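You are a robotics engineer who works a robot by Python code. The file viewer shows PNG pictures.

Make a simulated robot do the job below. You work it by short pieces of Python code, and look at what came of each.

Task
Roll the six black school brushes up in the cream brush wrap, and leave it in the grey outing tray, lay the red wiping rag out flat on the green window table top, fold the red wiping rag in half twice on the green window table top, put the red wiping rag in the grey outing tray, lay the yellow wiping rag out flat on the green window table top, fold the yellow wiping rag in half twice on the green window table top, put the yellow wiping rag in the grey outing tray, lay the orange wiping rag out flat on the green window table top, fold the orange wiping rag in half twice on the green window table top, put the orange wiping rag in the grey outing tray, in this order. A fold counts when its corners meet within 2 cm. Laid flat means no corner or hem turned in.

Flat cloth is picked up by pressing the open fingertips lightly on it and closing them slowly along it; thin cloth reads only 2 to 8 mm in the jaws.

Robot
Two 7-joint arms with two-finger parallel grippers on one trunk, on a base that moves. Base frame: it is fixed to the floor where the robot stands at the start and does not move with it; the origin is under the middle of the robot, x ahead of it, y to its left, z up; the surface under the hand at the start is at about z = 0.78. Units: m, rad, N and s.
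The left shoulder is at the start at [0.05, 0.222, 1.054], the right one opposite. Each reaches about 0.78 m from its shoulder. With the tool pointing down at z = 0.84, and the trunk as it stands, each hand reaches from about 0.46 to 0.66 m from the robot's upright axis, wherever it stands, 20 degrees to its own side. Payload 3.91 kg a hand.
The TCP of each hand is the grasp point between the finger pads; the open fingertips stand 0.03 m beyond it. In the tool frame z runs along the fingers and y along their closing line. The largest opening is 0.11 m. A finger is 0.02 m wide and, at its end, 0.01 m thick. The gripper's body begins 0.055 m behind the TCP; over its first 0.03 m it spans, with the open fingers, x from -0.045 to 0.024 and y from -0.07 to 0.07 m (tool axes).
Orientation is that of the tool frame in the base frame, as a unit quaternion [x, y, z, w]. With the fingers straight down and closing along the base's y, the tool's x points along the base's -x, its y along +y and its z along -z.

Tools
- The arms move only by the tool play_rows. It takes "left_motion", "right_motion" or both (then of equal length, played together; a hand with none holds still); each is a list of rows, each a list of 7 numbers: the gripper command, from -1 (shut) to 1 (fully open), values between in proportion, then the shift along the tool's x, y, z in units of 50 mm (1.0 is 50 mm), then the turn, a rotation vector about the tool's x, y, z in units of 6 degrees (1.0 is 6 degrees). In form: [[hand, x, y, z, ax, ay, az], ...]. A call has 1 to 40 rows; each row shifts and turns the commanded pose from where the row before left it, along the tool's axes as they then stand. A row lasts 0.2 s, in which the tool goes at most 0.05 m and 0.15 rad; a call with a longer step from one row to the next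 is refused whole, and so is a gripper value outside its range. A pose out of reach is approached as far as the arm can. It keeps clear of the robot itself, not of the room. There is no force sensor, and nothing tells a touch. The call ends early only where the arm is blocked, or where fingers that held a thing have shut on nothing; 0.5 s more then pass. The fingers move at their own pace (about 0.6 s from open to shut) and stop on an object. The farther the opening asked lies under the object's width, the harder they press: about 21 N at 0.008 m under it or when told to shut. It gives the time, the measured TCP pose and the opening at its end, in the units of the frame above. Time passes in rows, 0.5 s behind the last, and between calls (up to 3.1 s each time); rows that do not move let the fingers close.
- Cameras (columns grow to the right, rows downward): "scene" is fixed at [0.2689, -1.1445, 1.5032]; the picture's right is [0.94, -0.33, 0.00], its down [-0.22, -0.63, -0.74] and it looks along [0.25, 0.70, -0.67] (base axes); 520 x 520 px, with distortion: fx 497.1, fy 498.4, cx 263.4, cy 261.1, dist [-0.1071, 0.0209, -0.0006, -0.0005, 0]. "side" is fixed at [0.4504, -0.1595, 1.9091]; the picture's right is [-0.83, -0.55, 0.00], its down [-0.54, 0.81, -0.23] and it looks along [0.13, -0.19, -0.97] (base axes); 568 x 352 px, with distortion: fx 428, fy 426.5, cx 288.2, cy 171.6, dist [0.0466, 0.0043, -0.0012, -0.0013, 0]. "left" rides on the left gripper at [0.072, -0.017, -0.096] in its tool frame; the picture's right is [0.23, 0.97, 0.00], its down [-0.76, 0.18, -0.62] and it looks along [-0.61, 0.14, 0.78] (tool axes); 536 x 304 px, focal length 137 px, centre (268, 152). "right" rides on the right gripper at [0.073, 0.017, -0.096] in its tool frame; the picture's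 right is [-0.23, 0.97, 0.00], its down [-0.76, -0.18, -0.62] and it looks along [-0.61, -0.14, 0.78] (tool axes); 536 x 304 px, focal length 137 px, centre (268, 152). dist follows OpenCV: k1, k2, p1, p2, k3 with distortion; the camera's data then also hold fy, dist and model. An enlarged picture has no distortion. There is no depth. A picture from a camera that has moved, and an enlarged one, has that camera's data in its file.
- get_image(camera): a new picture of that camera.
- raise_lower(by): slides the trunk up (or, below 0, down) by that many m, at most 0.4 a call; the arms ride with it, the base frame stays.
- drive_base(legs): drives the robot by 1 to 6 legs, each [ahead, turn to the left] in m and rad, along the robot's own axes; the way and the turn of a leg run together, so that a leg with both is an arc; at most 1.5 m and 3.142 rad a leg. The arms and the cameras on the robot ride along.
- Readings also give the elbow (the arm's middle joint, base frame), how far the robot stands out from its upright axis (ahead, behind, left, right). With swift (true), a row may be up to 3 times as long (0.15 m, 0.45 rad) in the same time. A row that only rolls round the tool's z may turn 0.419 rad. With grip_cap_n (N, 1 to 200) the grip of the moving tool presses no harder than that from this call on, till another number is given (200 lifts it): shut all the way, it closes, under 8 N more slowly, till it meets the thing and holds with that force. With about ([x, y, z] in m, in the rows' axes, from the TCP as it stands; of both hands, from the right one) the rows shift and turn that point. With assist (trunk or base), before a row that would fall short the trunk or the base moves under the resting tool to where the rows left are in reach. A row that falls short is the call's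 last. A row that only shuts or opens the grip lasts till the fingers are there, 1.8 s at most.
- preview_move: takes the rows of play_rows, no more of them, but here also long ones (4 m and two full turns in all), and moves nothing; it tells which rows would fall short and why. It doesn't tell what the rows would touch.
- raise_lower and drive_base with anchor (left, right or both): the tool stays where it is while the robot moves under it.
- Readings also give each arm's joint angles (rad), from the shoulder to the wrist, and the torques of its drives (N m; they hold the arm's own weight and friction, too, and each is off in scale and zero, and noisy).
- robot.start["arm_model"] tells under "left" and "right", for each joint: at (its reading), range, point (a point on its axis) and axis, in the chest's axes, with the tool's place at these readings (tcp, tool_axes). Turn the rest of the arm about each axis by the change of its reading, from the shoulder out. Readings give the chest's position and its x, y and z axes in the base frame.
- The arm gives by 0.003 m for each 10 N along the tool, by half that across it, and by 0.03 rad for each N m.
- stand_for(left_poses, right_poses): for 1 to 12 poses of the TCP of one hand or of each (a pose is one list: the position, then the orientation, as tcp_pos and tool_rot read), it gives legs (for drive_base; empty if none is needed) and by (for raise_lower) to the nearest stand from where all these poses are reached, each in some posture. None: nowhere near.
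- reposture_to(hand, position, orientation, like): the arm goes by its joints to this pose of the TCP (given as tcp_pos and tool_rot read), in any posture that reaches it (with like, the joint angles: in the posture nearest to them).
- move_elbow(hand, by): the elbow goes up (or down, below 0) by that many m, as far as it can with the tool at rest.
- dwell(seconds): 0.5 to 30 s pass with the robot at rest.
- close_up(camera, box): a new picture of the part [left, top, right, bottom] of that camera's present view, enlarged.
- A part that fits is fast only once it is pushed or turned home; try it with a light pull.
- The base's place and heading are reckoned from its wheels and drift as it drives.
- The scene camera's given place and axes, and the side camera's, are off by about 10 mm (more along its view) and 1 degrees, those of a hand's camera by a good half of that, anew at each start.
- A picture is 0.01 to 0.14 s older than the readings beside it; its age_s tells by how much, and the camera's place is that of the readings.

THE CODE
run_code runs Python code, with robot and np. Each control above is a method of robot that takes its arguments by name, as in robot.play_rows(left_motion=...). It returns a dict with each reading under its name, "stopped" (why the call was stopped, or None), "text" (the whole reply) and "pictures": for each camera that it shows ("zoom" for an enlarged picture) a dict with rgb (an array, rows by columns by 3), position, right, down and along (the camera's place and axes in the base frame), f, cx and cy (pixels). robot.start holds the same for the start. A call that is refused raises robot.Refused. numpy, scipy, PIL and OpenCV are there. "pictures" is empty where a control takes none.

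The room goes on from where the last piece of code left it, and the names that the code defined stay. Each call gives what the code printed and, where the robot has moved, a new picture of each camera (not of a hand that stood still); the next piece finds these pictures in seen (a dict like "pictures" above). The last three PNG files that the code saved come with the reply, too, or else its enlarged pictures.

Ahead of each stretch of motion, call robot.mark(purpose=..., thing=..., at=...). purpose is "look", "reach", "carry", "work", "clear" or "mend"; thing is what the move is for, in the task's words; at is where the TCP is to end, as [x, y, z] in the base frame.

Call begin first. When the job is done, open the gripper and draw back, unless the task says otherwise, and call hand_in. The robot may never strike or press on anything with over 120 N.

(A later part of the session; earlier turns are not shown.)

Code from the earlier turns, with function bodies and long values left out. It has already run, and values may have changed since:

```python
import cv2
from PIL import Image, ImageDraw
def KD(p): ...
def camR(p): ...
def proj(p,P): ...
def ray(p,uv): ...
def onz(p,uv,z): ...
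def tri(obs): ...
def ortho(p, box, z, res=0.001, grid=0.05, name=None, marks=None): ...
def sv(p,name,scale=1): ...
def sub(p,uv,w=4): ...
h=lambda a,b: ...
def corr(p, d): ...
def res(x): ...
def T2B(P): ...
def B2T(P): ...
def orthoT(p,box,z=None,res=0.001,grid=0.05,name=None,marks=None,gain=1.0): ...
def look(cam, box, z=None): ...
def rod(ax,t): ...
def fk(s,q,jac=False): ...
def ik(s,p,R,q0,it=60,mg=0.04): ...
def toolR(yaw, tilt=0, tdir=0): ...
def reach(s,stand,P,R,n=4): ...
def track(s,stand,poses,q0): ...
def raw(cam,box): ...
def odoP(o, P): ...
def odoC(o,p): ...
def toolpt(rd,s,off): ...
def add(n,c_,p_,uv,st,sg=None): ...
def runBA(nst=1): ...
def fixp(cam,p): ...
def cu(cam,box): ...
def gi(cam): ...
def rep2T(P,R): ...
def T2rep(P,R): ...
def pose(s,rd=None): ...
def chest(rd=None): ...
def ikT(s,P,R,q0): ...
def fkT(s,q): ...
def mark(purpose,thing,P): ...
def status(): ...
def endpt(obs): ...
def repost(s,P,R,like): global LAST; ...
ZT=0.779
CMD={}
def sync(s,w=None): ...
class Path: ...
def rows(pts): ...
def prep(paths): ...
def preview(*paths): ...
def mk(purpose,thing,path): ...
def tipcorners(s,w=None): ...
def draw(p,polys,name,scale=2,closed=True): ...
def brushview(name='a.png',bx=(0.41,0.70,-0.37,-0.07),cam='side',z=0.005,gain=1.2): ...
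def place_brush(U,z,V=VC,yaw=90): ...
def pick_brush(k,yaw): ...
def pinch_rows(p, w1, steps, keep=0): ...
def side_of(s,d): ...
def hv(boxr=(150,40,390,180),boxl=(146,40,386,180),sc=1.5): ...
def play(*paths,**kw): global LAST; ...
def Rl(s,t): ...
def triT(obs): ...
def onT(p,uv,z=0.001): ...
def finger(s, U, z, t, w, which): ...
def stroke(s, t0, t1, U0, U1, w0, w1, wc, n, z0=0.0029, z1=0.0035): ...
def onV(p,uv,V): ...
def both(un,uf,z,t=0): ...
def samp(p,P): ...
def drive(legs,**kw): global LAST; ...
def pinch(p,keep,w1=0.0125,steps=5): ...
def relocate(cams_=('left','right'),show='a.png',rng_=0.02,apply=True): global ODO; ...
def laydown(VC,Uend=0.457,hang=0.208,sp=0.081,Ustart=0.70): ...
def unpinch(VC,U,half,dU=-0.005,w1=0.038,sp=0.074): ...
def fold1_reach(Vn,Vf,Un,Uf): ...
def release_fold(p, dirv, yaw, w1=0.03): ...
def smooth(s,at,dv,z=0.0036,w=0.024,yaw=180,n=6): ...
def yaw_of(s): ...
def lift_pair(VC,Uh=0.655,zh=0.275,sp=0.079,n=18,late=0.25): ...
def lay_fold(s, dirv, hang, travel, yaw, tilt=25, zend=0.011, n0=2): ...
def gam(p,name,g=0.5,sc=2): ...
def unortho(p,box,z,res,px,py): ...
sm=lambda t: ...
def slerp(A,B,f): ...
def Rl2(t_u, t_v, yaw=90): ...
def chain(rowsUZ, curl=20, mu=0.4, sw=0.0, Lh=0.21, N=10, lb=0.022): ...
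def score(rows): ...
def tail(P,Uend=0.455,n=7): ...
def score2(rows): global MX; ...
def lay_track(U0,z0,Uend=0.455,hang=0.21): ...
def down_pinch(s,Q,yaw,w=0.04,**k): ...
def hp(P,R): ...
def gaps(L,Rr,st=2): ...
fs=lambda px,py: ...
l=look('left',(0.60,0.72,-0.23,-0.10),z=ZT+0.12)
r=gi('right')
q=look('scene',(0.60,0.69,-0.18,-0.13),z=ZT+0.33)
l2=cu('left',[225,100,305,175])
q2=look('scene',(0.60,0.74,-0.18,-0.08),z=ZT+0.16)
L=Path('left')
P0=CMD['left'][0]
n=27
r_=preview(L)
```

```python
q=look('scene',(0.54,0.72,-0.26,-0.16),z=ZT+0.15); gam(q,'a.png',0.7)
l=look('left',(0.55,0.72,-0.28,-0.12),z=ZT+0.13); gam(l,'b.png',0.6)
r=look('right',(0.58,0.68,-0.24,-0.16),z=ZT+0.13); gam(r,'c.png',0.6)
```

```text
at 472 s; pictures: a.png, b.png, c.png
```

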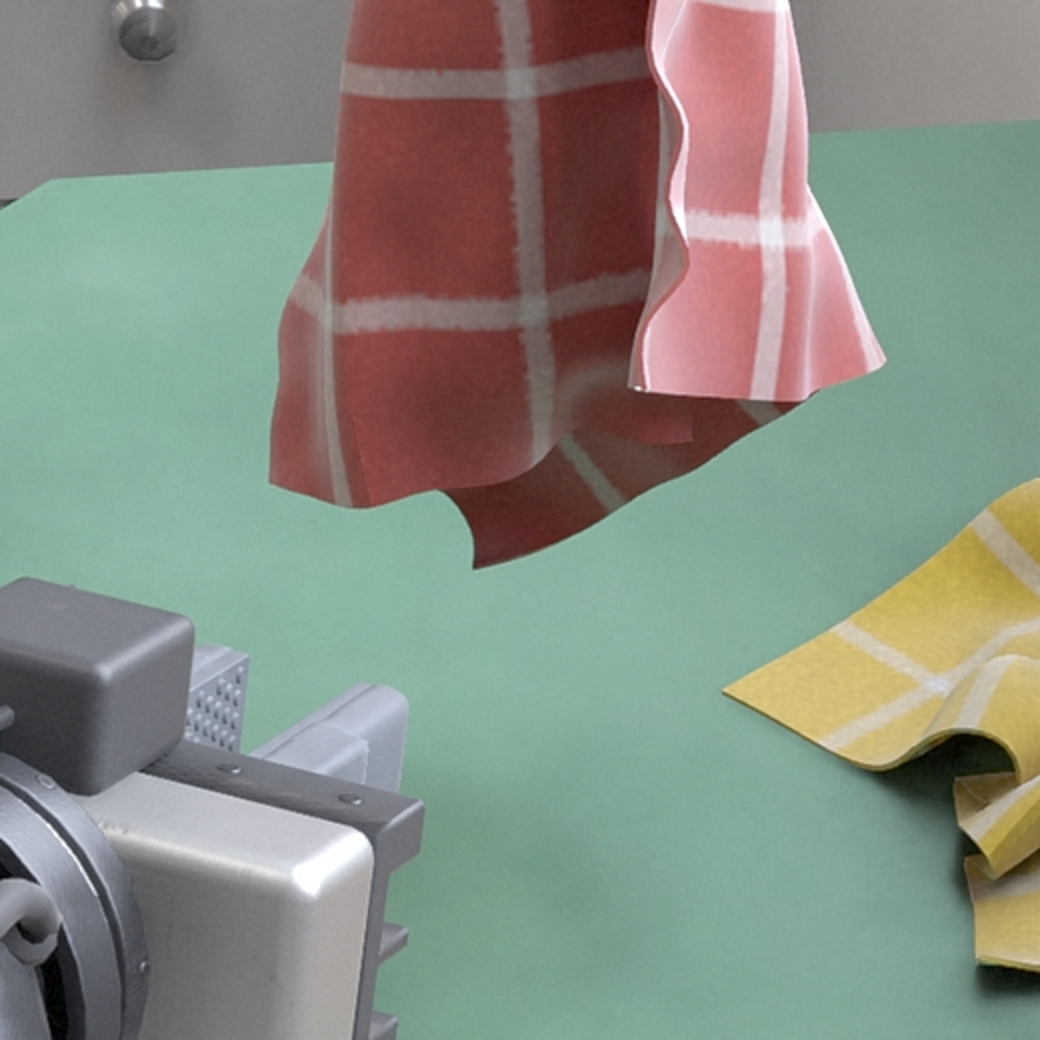

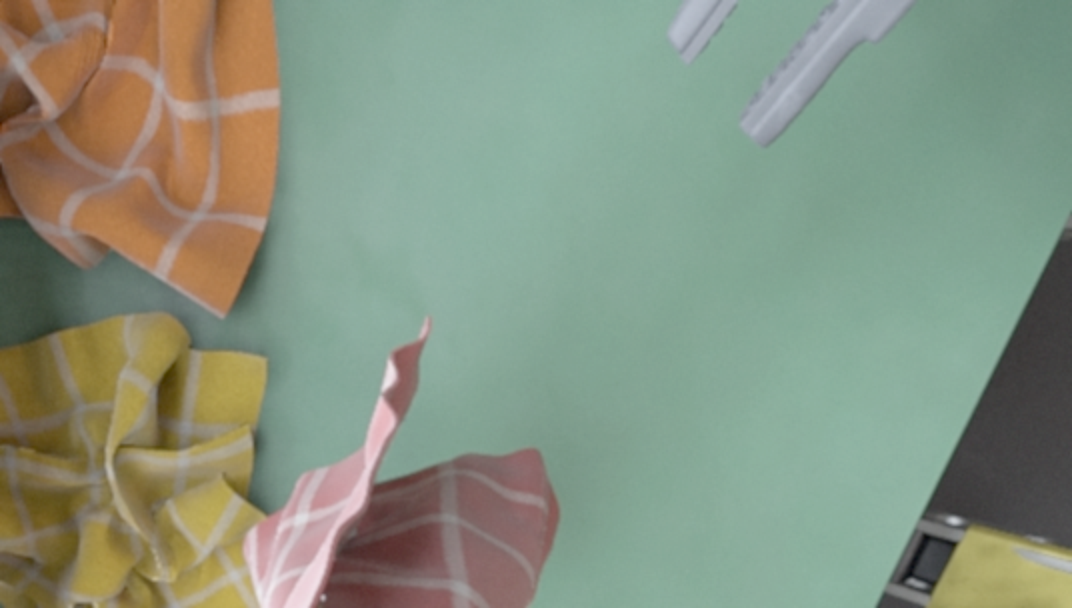

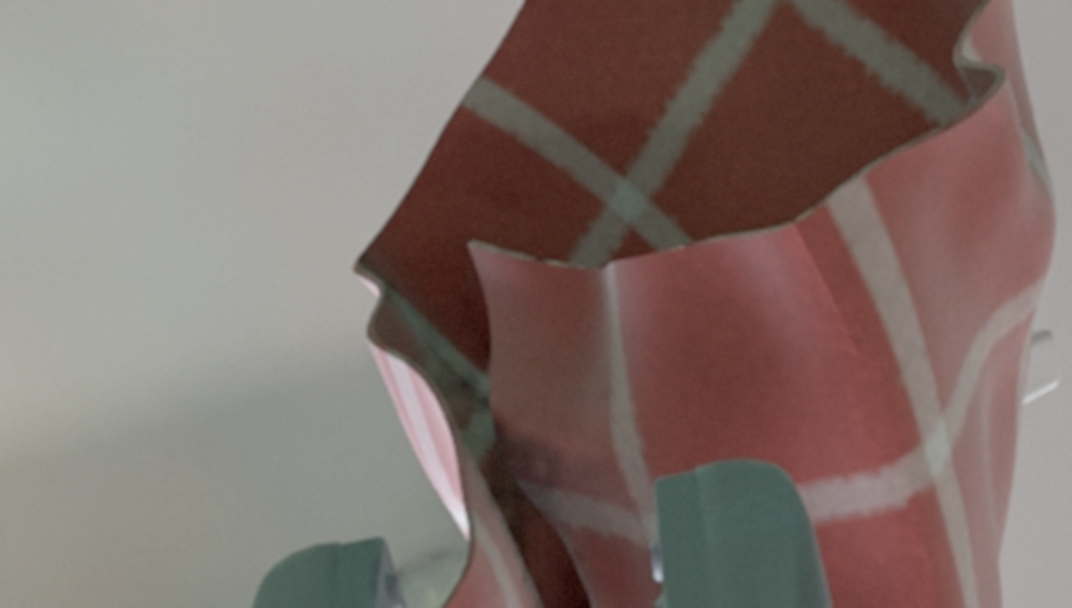

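```python
X,e_=triT([(q,h(630,386)),(l,h(428,317))]); print(X,e_)
print('kink',triT([(q,h(686,245)),(l,h(385,390))]))
print('lower hem',onT(l,h(400,425),X[2]-0.012),onT(q,h(765,400),X[2]-0.012))
q=look('scene',(0.54,0.72,-0.26,-0.16),z=ZT+0.15); gam(q,'a.png',0.7)
l=look('left',(0.55,0.72,-0.28,-0.12),z=ZT+0.13); gam(l,'b.png',0.6)
```

```text
[ 0.6541 -0.2077  0.1731] [0.0011 0.0011]
kink (array([ 0.665 , -0.1885,  0.19  ]), array([0.0007, 0.0007]))
lower hem [ 0.6595 -0.176   0.1611] [ 0.6802 -0.1964  0.1611]
at 472 s; pictures: a.png, b.png
```

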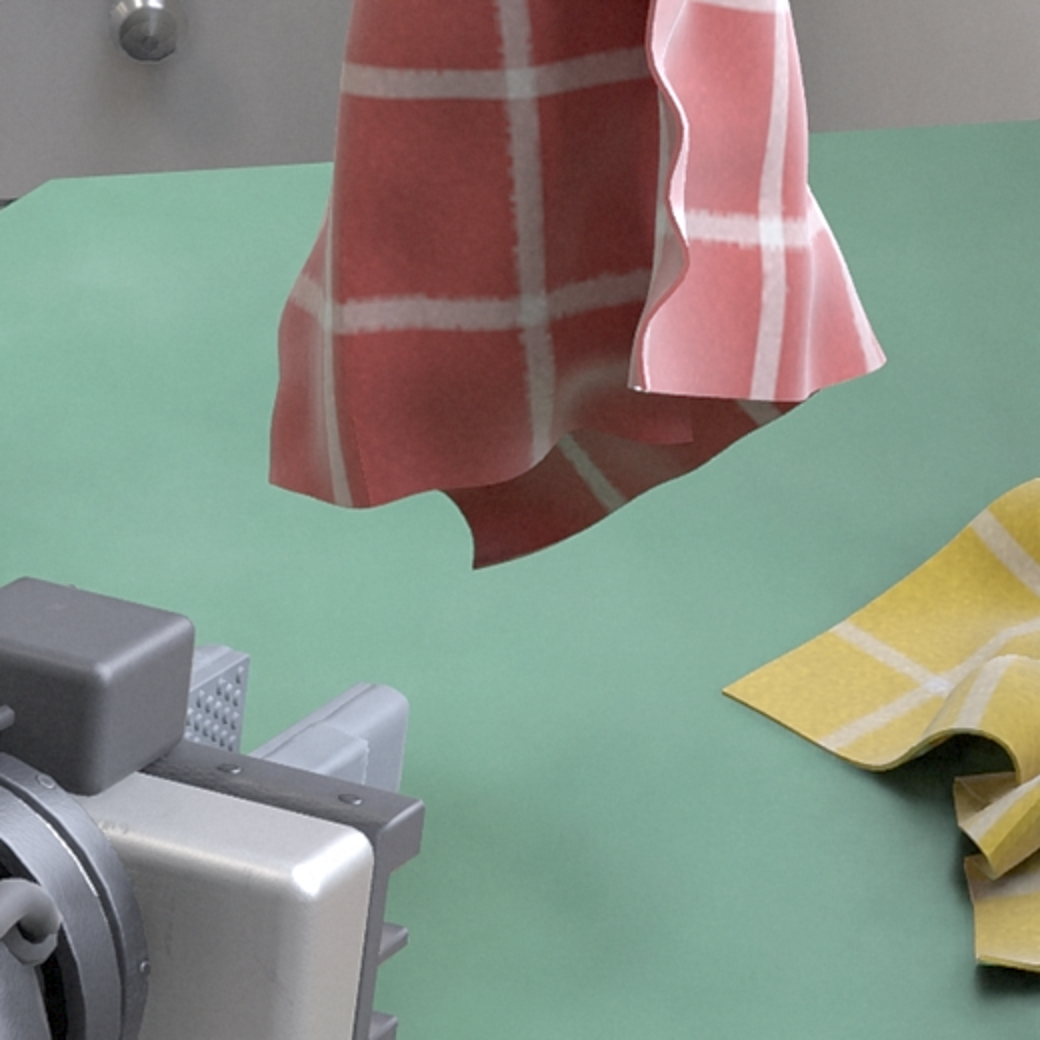

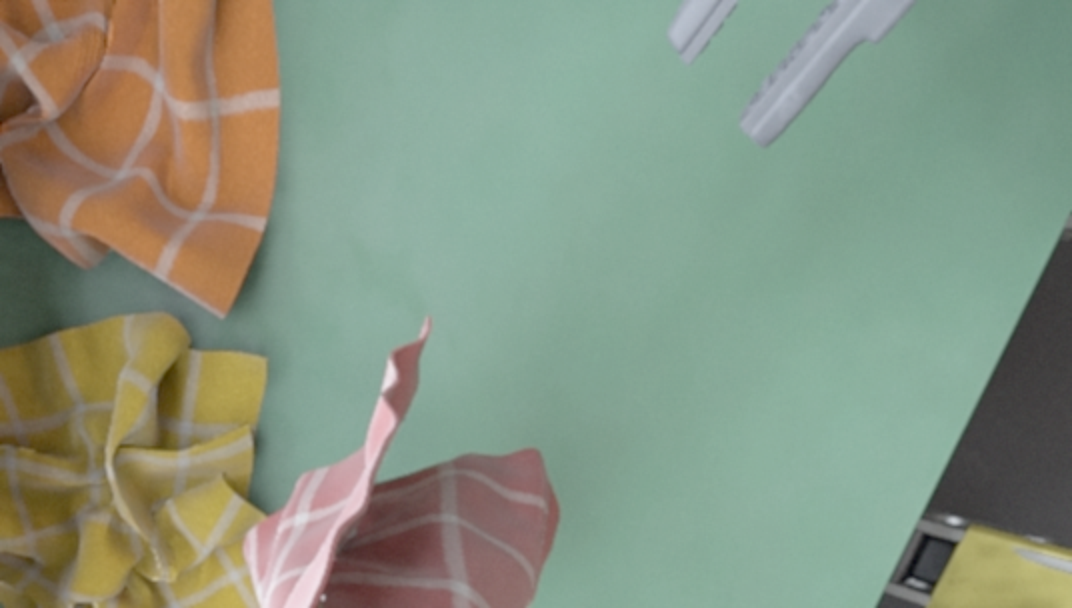

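```python
import inspect
status()
ps=gi('scene'); pr=gi('right'); pd=gi('side')
gam(ps,'a.png',0.8,2); gam(pr,'b.png',0.7,2); gam(pd,'c.png',0.8,2)
```

```text
left tcp [ 0.6473 -0.1481  1.1552] tip [ 0.6513 -0.1497  1.1255] z [ 0.13 -0.05 -0.99] yaw -97.1 w 0.0019 q [ 2.29  0.18 -1.81  1.    2.17 -1.74  2.26] tq [11.69, 1.25, 4.02, -3.16, -0.27, 0.13, -0.14] elb z 1.247
right tcp [ 0.5708 -0.2958  0.9386] tip [ 0.585  -0.2711  0.9292] z [ 0.47  0.82 -0.31] yaw -119.8 w 0.0192 q [ 1.73  1.17 -1.98  2.28  0.82 -0.11  0.65] tq [8.7, -0.69, 6.2, 0.77, -0.12, 0.71, 0.15] elb z 1.068
t 470.2 stopped None chest [ 0.1534 -0.2061  1.0542]
at 472 s; pictures: a.png, b.png, c.png
```

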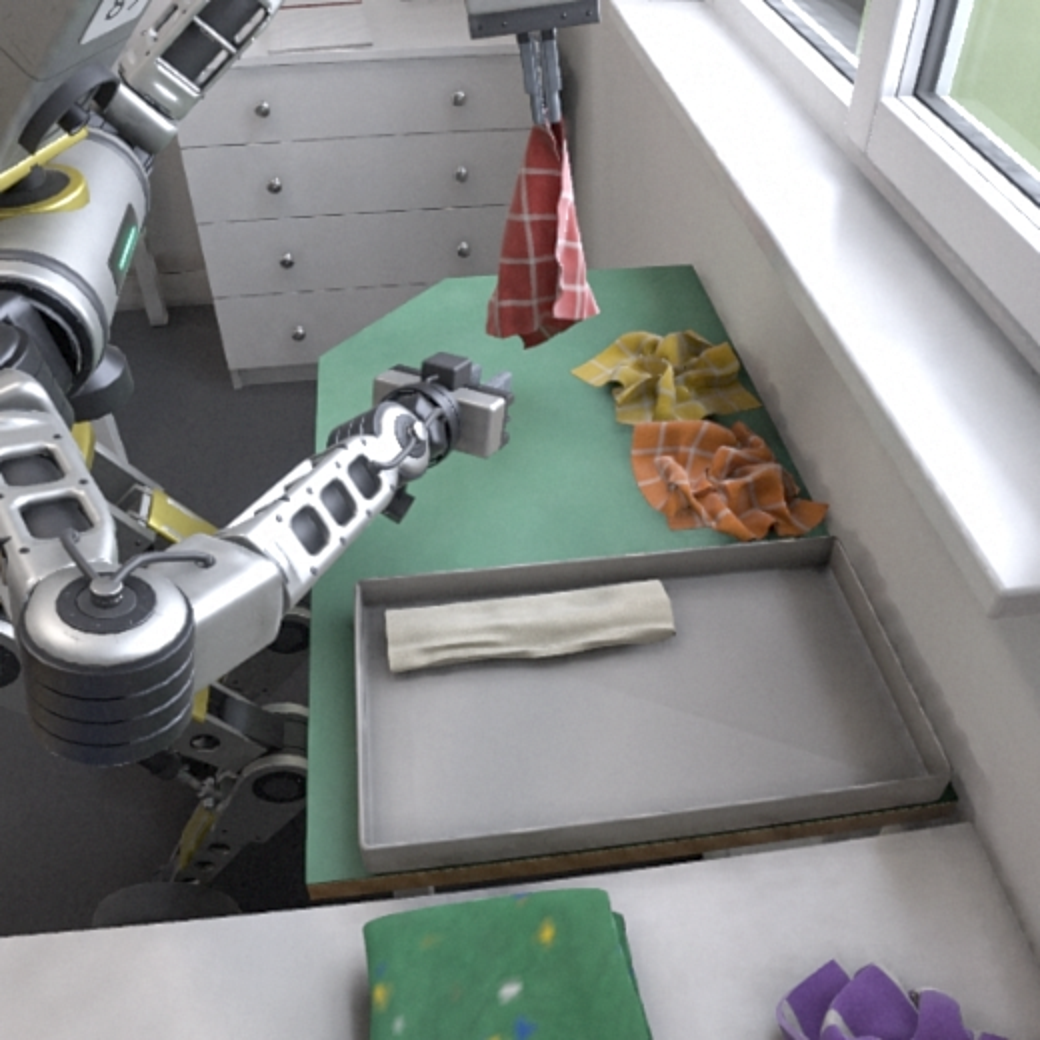

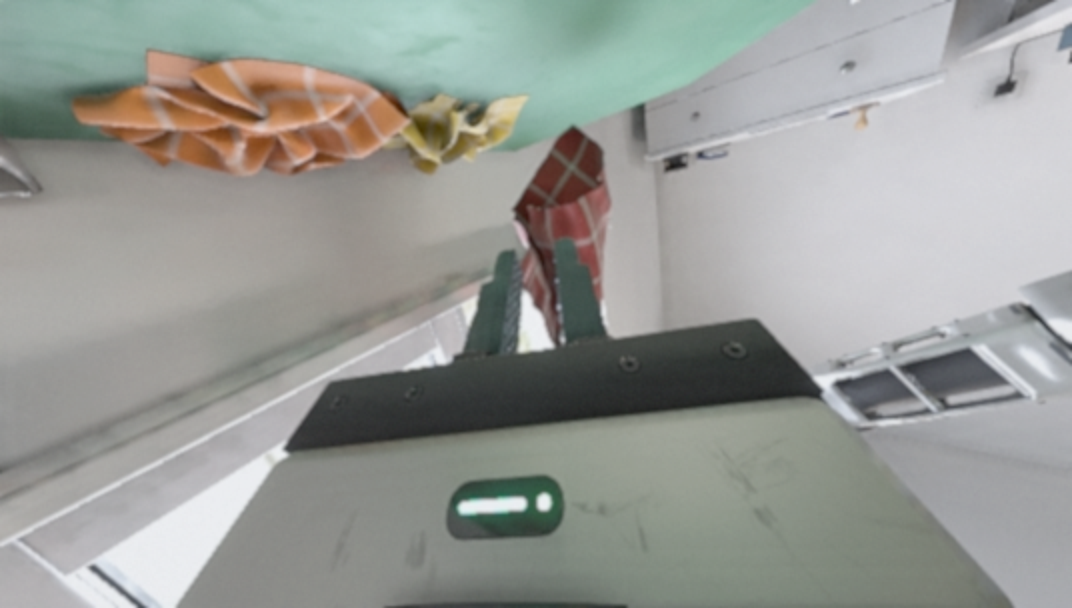

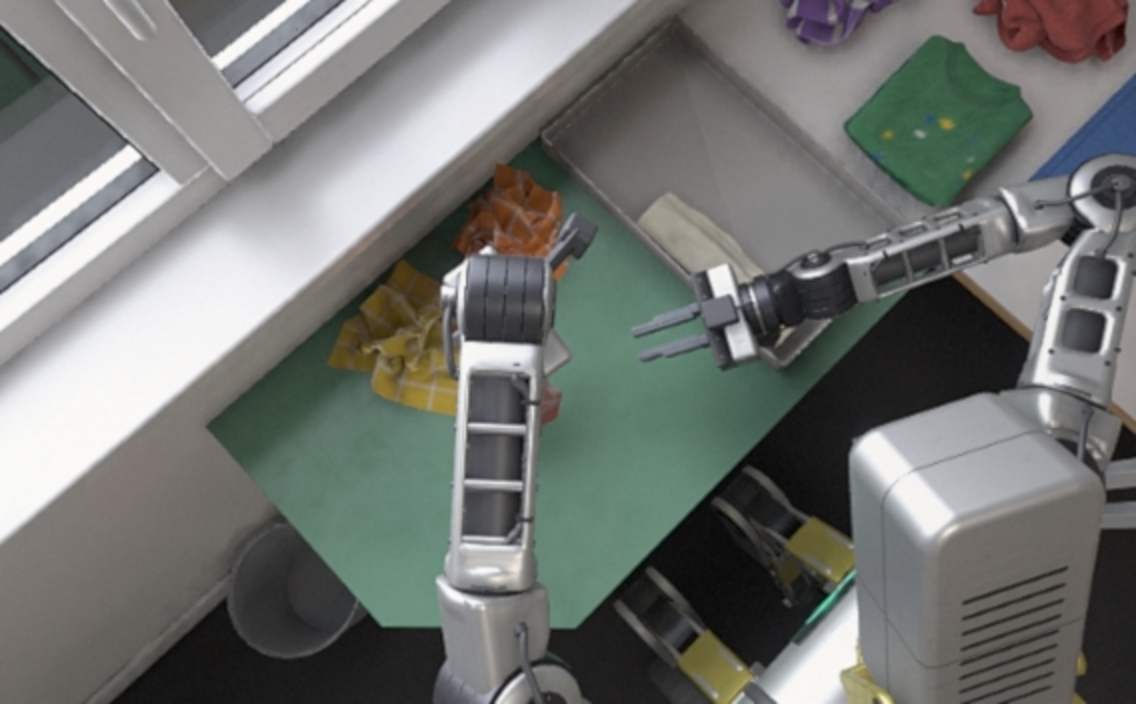

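```python
zs=cu('scene',[225,50,320,190]); zr=cu('right',[230,50,330,180])
def mark_on(p,pts,name,g=0.7):
    im=np.ascontiguousarray(np.clip((np.asarray(p['rgb'])/255.)**g*255,0,255).astype(np.uint8))
    for q in pts:
        uv=proj(p,T2B([np.array(q)+[0,0,ZT]]))[0]; cv2.drawMarker(im,(int(uv[0]),int(uv[1])),(0,255,255),cv2.MARKER_CROSS,9,1)
    Image.fromarray(im).save(name); print(im.shape)
mark_on(zs,[(0.654,-0.208,0.173),(0.665,-0.1885,0.19),(0.65,-0.15,0.345)],'a.png')
mark_on(zr,[(0.654,-0.208,0.173),(0.665,-0.1885,0.19),(0.65,-0.15,0.345)],'b.png',0.6)
```

```text
(520, 520, 3)
(304, 536, 3)
at 472 s; pictures: a.png, b.png
```

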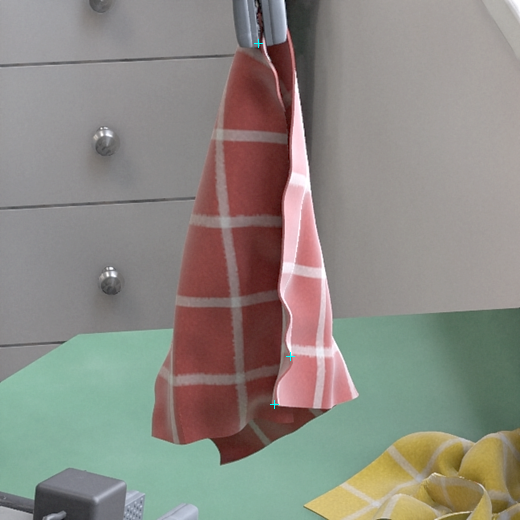

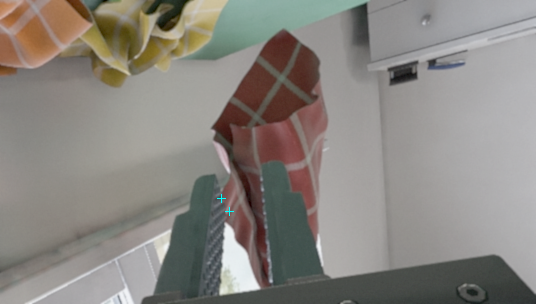

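```python
pl=gi('left')
uv=proj(pl,T2B([[0.654,-0.208,0.173+ZT]]))[0]; print(uv)
zl=cu('left',[uv[0]-60,uv[1]-40,uv[0]+60,uv[1]+40])
mark_on(zl,[(0.654,-0.208,0.173),(0.665,-0.1885,0.19)],'a.png',0.7)
zr2=cu('right',[245,105,285,150]); mark_on(zr2,[(0.654,-0.208,0.173),(0.665,-0.1885,0.19)],'b.png',0.6)
for n in ['a.png','b.png']:
    im=Image.open(n); im.resize((im.width*2,im.height*2),Image.BICUBIC).save(n)
```

```text
[283.7021  61.6659]
(304, 536, 3)
(304, 536, 3)
at 472 s; pictures: a.png, b.png
```

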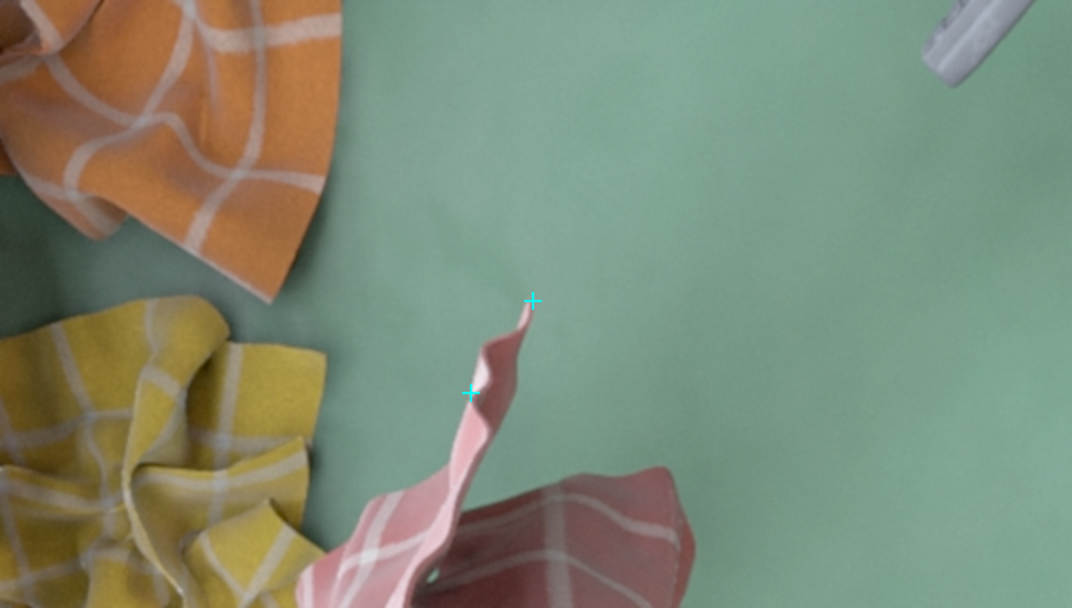

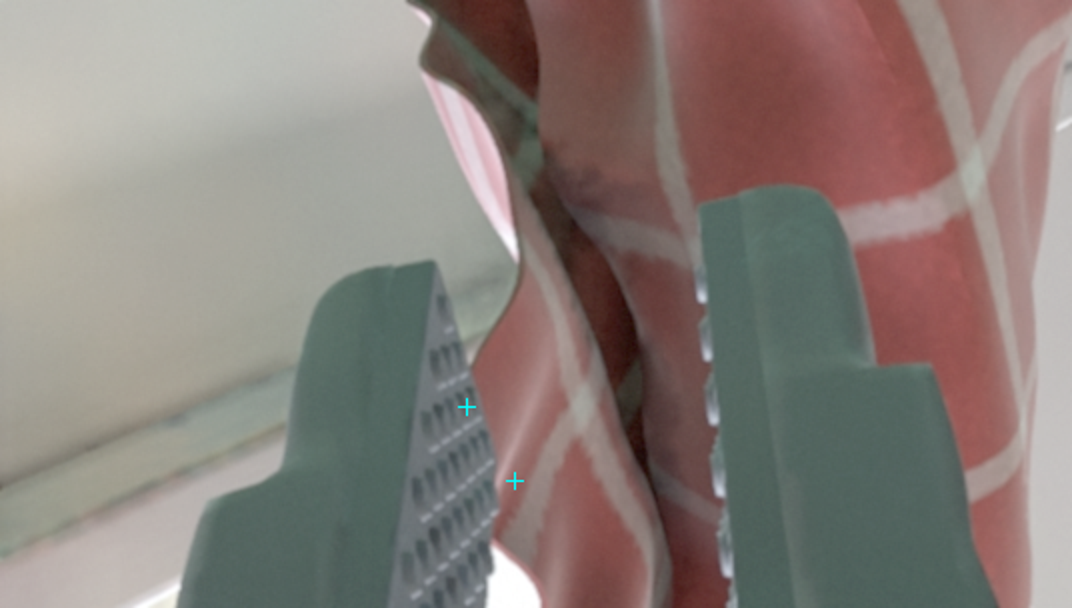

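```python
print('corner',triT([(zs,(275,405)),(zl,h(531,303))]))
print('stripe cross',triT([(zs,(326,351)),(zl,h(370,555))]))
print('stripe end lower hem',triT([(zs,(319,406)),(zl,h(398,492))]))
print('lower cusp',triT([(zs,(358,398)),(zl,h(298,580))]))
zs2=cu('scene',[265,120,305,165]); gam(zs2,'a.png',0.9,2)
zl2=cu('left',[uv[0]-45,uv[1]-10,uv[0]+25,uv[1]+50]); gam(zl2,'b.png',0.8,2)
```

```text
corner (array([ 0.6545, -0.2076,  0.1721]), array([0.0002, 0.0002]))
stripe cross (array([ 0.6918, -0.1421,  0.1643]), array([0.0021, 0.0021]))
stripe end lower hem (array([ 0.6879, -0.1546,  0.136 ]), array([0.001, 0.001]))
lower cusp (array([ 0.7198, -0.1192,  0.1173]), array([0.0002, 0.0002]))
at 472 s; pictures: a.png, b.png
```

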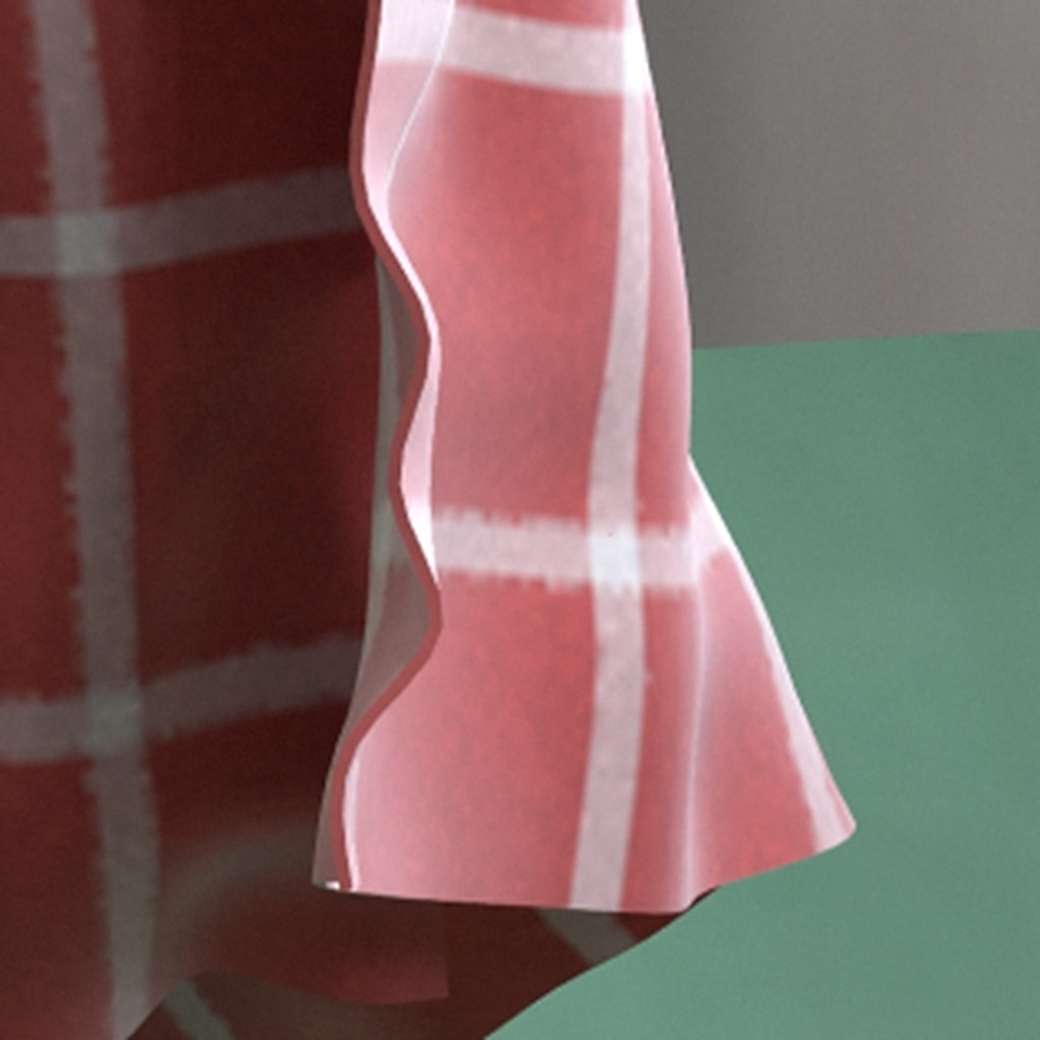

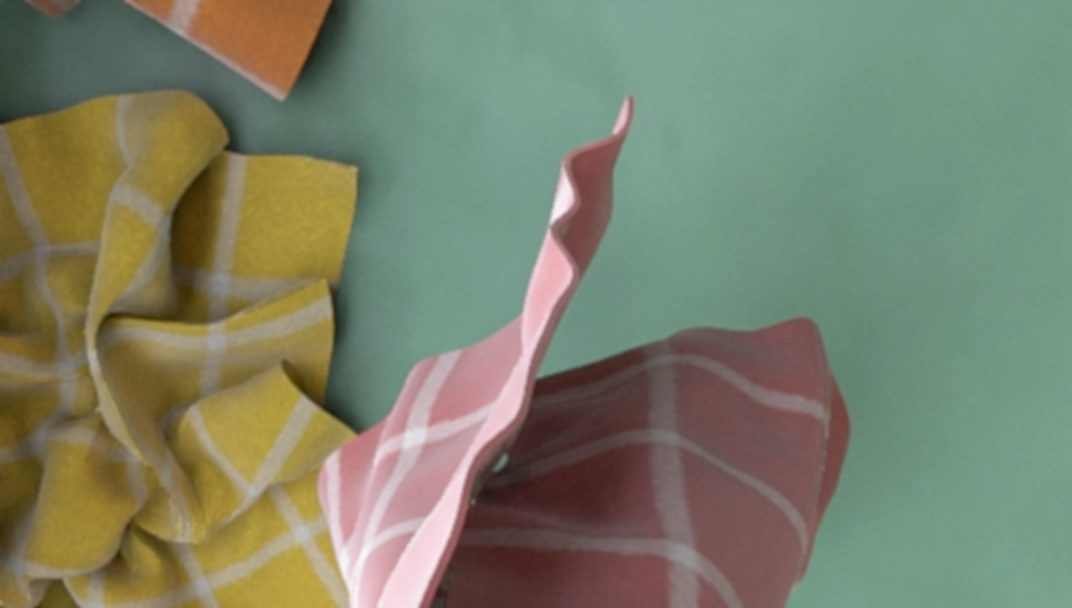

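```python
hd=60; tl=57
Rg=toolR(180+hd,tl,hd); e2=Rg[:,2]; e1=-Rg[:,0]
C0=np.array([0.6545,-0.2076,0.172]); G=C0+0.022*e2+0.0135*e1
print(G,e1,e2)
Rr=Path('right').to(G-0.035*e2,Rg,0.019,via=[G-0.085*e2+[0,0,-0.01]],n=6,ease=False).to(G,n=4).wait(1).grip(0).wait(2)
print(gaps(Path('left'),Rr))
r=preview(Rr)
if 'every row' in r['text']:
    mk('mend','red wiping rag',Rr); play(Rr)
    zs=cu('scene',[225,50,320,190]); gam(zs,'a.png',0.8,2); gam(cu('right',[220,80,310,170]),'b.png',0.6,2)
    gam(cu('left',[uv[0]-60,uv[1]-40,uv[0]+60,uv[1]+40]),'c.png',0.8,2)
```

```text
[ 0.6674 -0.1853  0.1713] [0.2723 0.4717 0.8387] [ 0.4193  0.7263 -0.5446]
[0.238, 0.206, 0.178, 0.166, 0.168, 0.163, 0.163, 0.163]
14 rows: every row is in reach
right tip [ 0.6669 -0.1856  0.1716] err mm [-0.5 -0.3  0.3] rot err [ 0.  -0.2  0.2] w 0.0 q [ 2.3   0.42 -2.46  1.87  1.05  0.08  1.06] tq [12.46, -0.17, 4.93, -2.61]
at 475 s; pictures: scene, right, side, a.png, b.png, c.png
```

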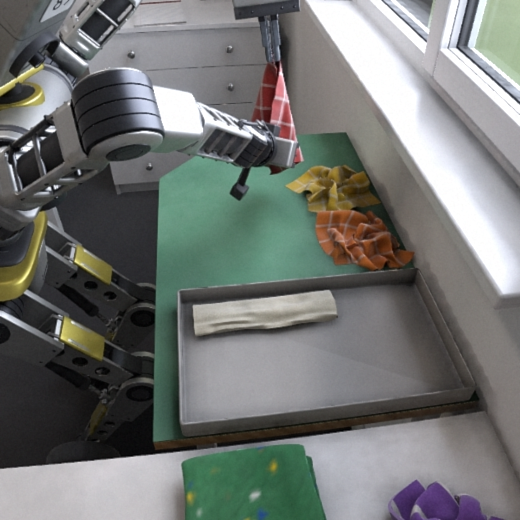

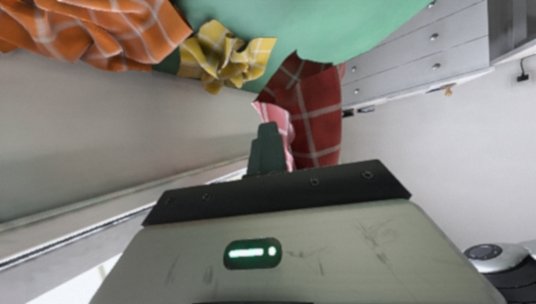

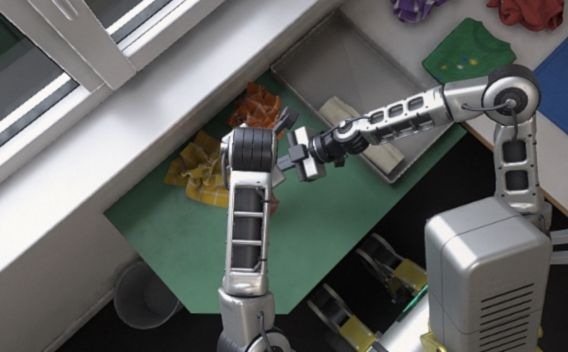

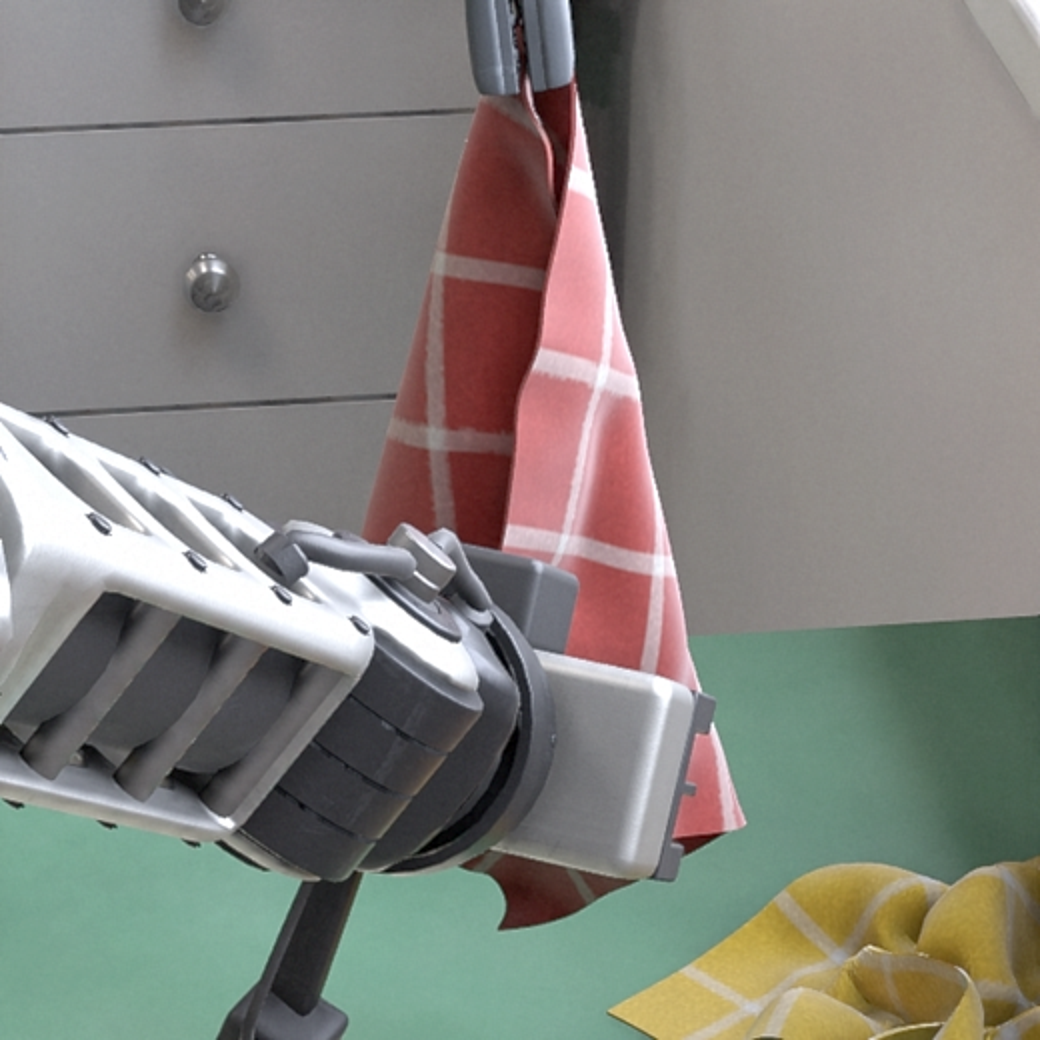

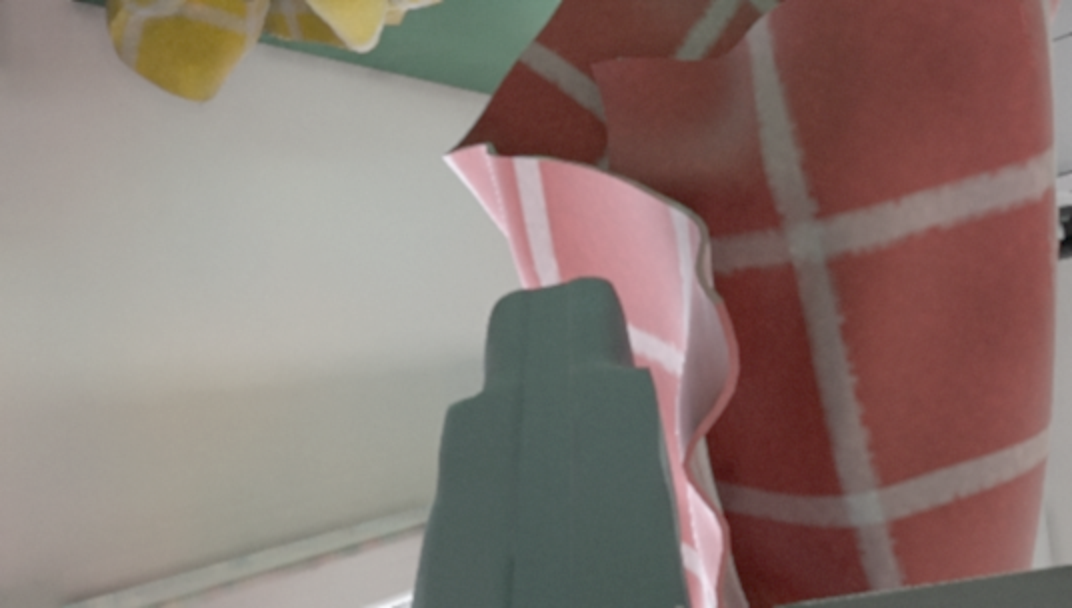

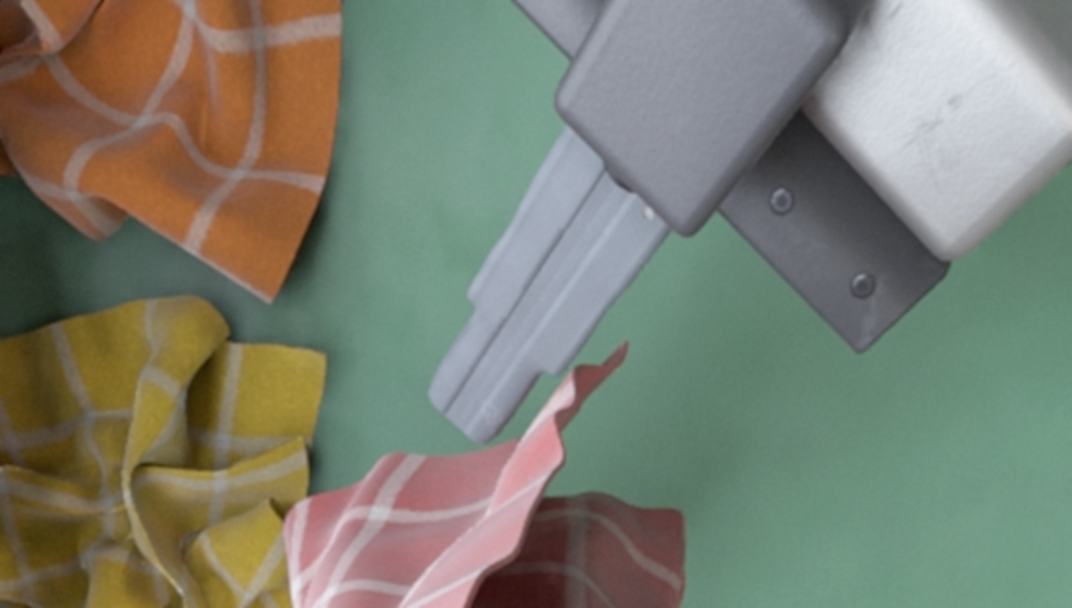

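```python
Rr=Path('right').to(G-0.05*e2,Rg,0.034,n=5,wt=(0.55,1)).wait(2)
mk('mend','red wiping rag',Rr); play(Rr)
zs=cu('scene',[225,50,320,190]); gam(zs,'a.png',0.8,2); zr=cu('right',[220,80,310,170]); gam(zr,'b.png',0.6,2)
zl=cu('left',[uv[0]-60,uv[1]-40,uv[0]+60,uv[1]+40]); gam(zl,'c.png',0.8,2)
```

```text
right tip [ 0.6459 -0.2221  0.198 ] err mm [-0.5 -0.5 -0.6] rot err [-0.  -0.2  0.1] w 0.0341 q [ 2.46  0.5  -2.56  1.98  0.81  0.14  1.31] tq [11.54, -0.46, 5.16, -2.7]
at 478 s; pictures: scene, right, side, a.png, b.png, c.png
```

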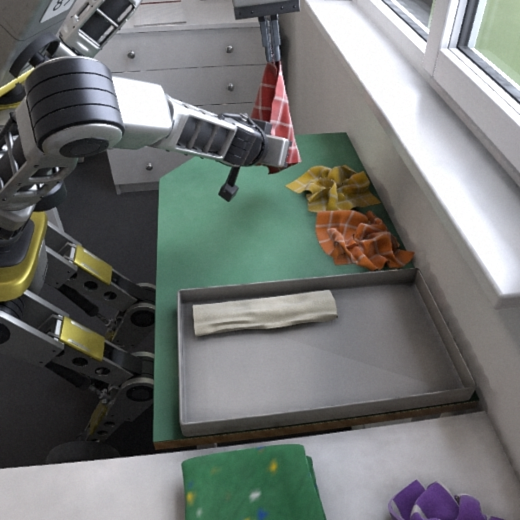

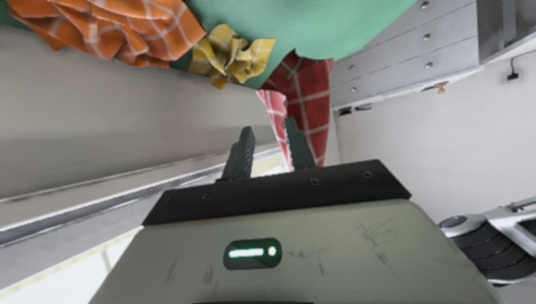

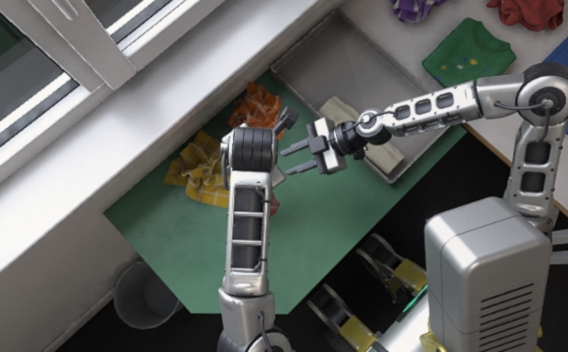

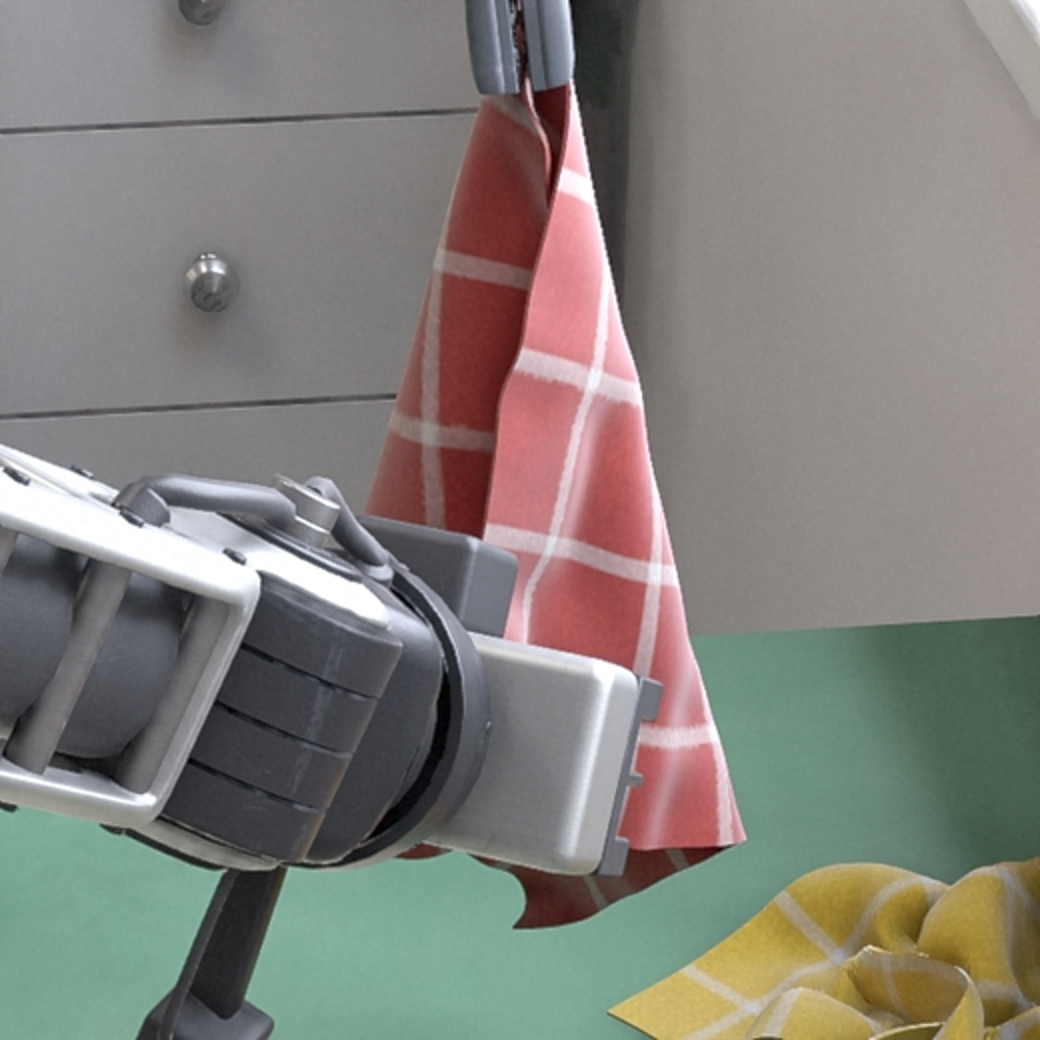

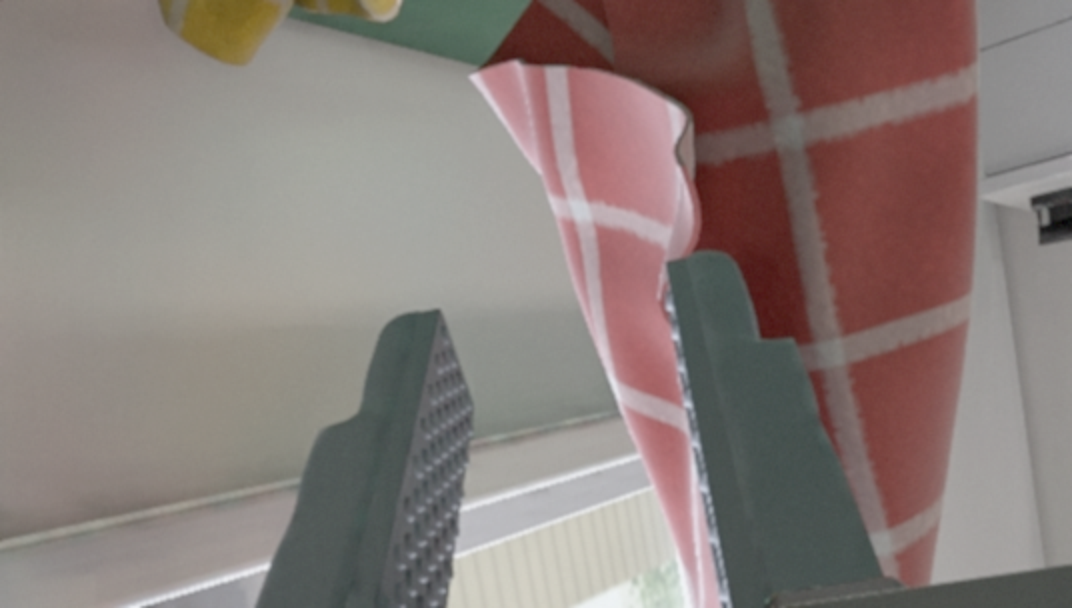

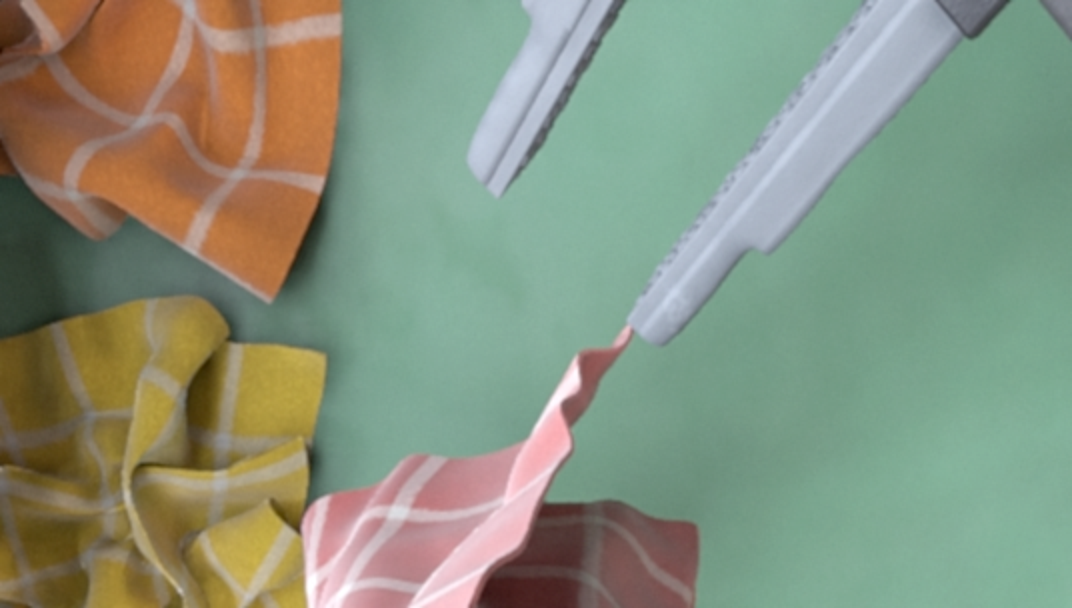

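```python
for c in [(690,112),(678,155),(692,180),(697,215),(668,255)]:
    print(c,triT([(zr,h(*c)),(zl,h(630,327))]))
P,R,w=CMD['right']
tips=[P+R[:,1]*sg*0.017+R[:,0]*k*0.009 for sg in(1,-1) for k in(1,-1)]
mark_on(zl,tips,'a.png',0.8); mark_on(zr,tips,'b.png',0.6)
zr3=cu('right',[265,88,295,125]); gam(zr3,'c.png',0.6,2)
for n in ['a.png','b.png']:
    im=Image.open(n); im.resize((im.width*2,im.height*2),Image.BICUBIC).save(n)
```

```text
(690, 112) (array([ 0.6282, -0.2049,  0.1666]), array([0.0015, 0.0015]))
(678, 155) (array([ 0.6296, -0.2057,  0.1729]), array([0.0002, 0.0002]))
(692, 180) (array([ 0.6291, -0.2054,  0.1772]), array([0.0011, 0.0011]))
(697, 215) (array([ 0.6293, -0.2055,  0.1828]), array([0.0012, 0.0012]))
(668, 255) (array([ 0.6319, -0.207 ,  0.1883]), array([0.0015, 0.0015]))
(304, 536, 3)
(304, 536, 3)
at 478 s; pictures: c.png, a.png, b.png
```

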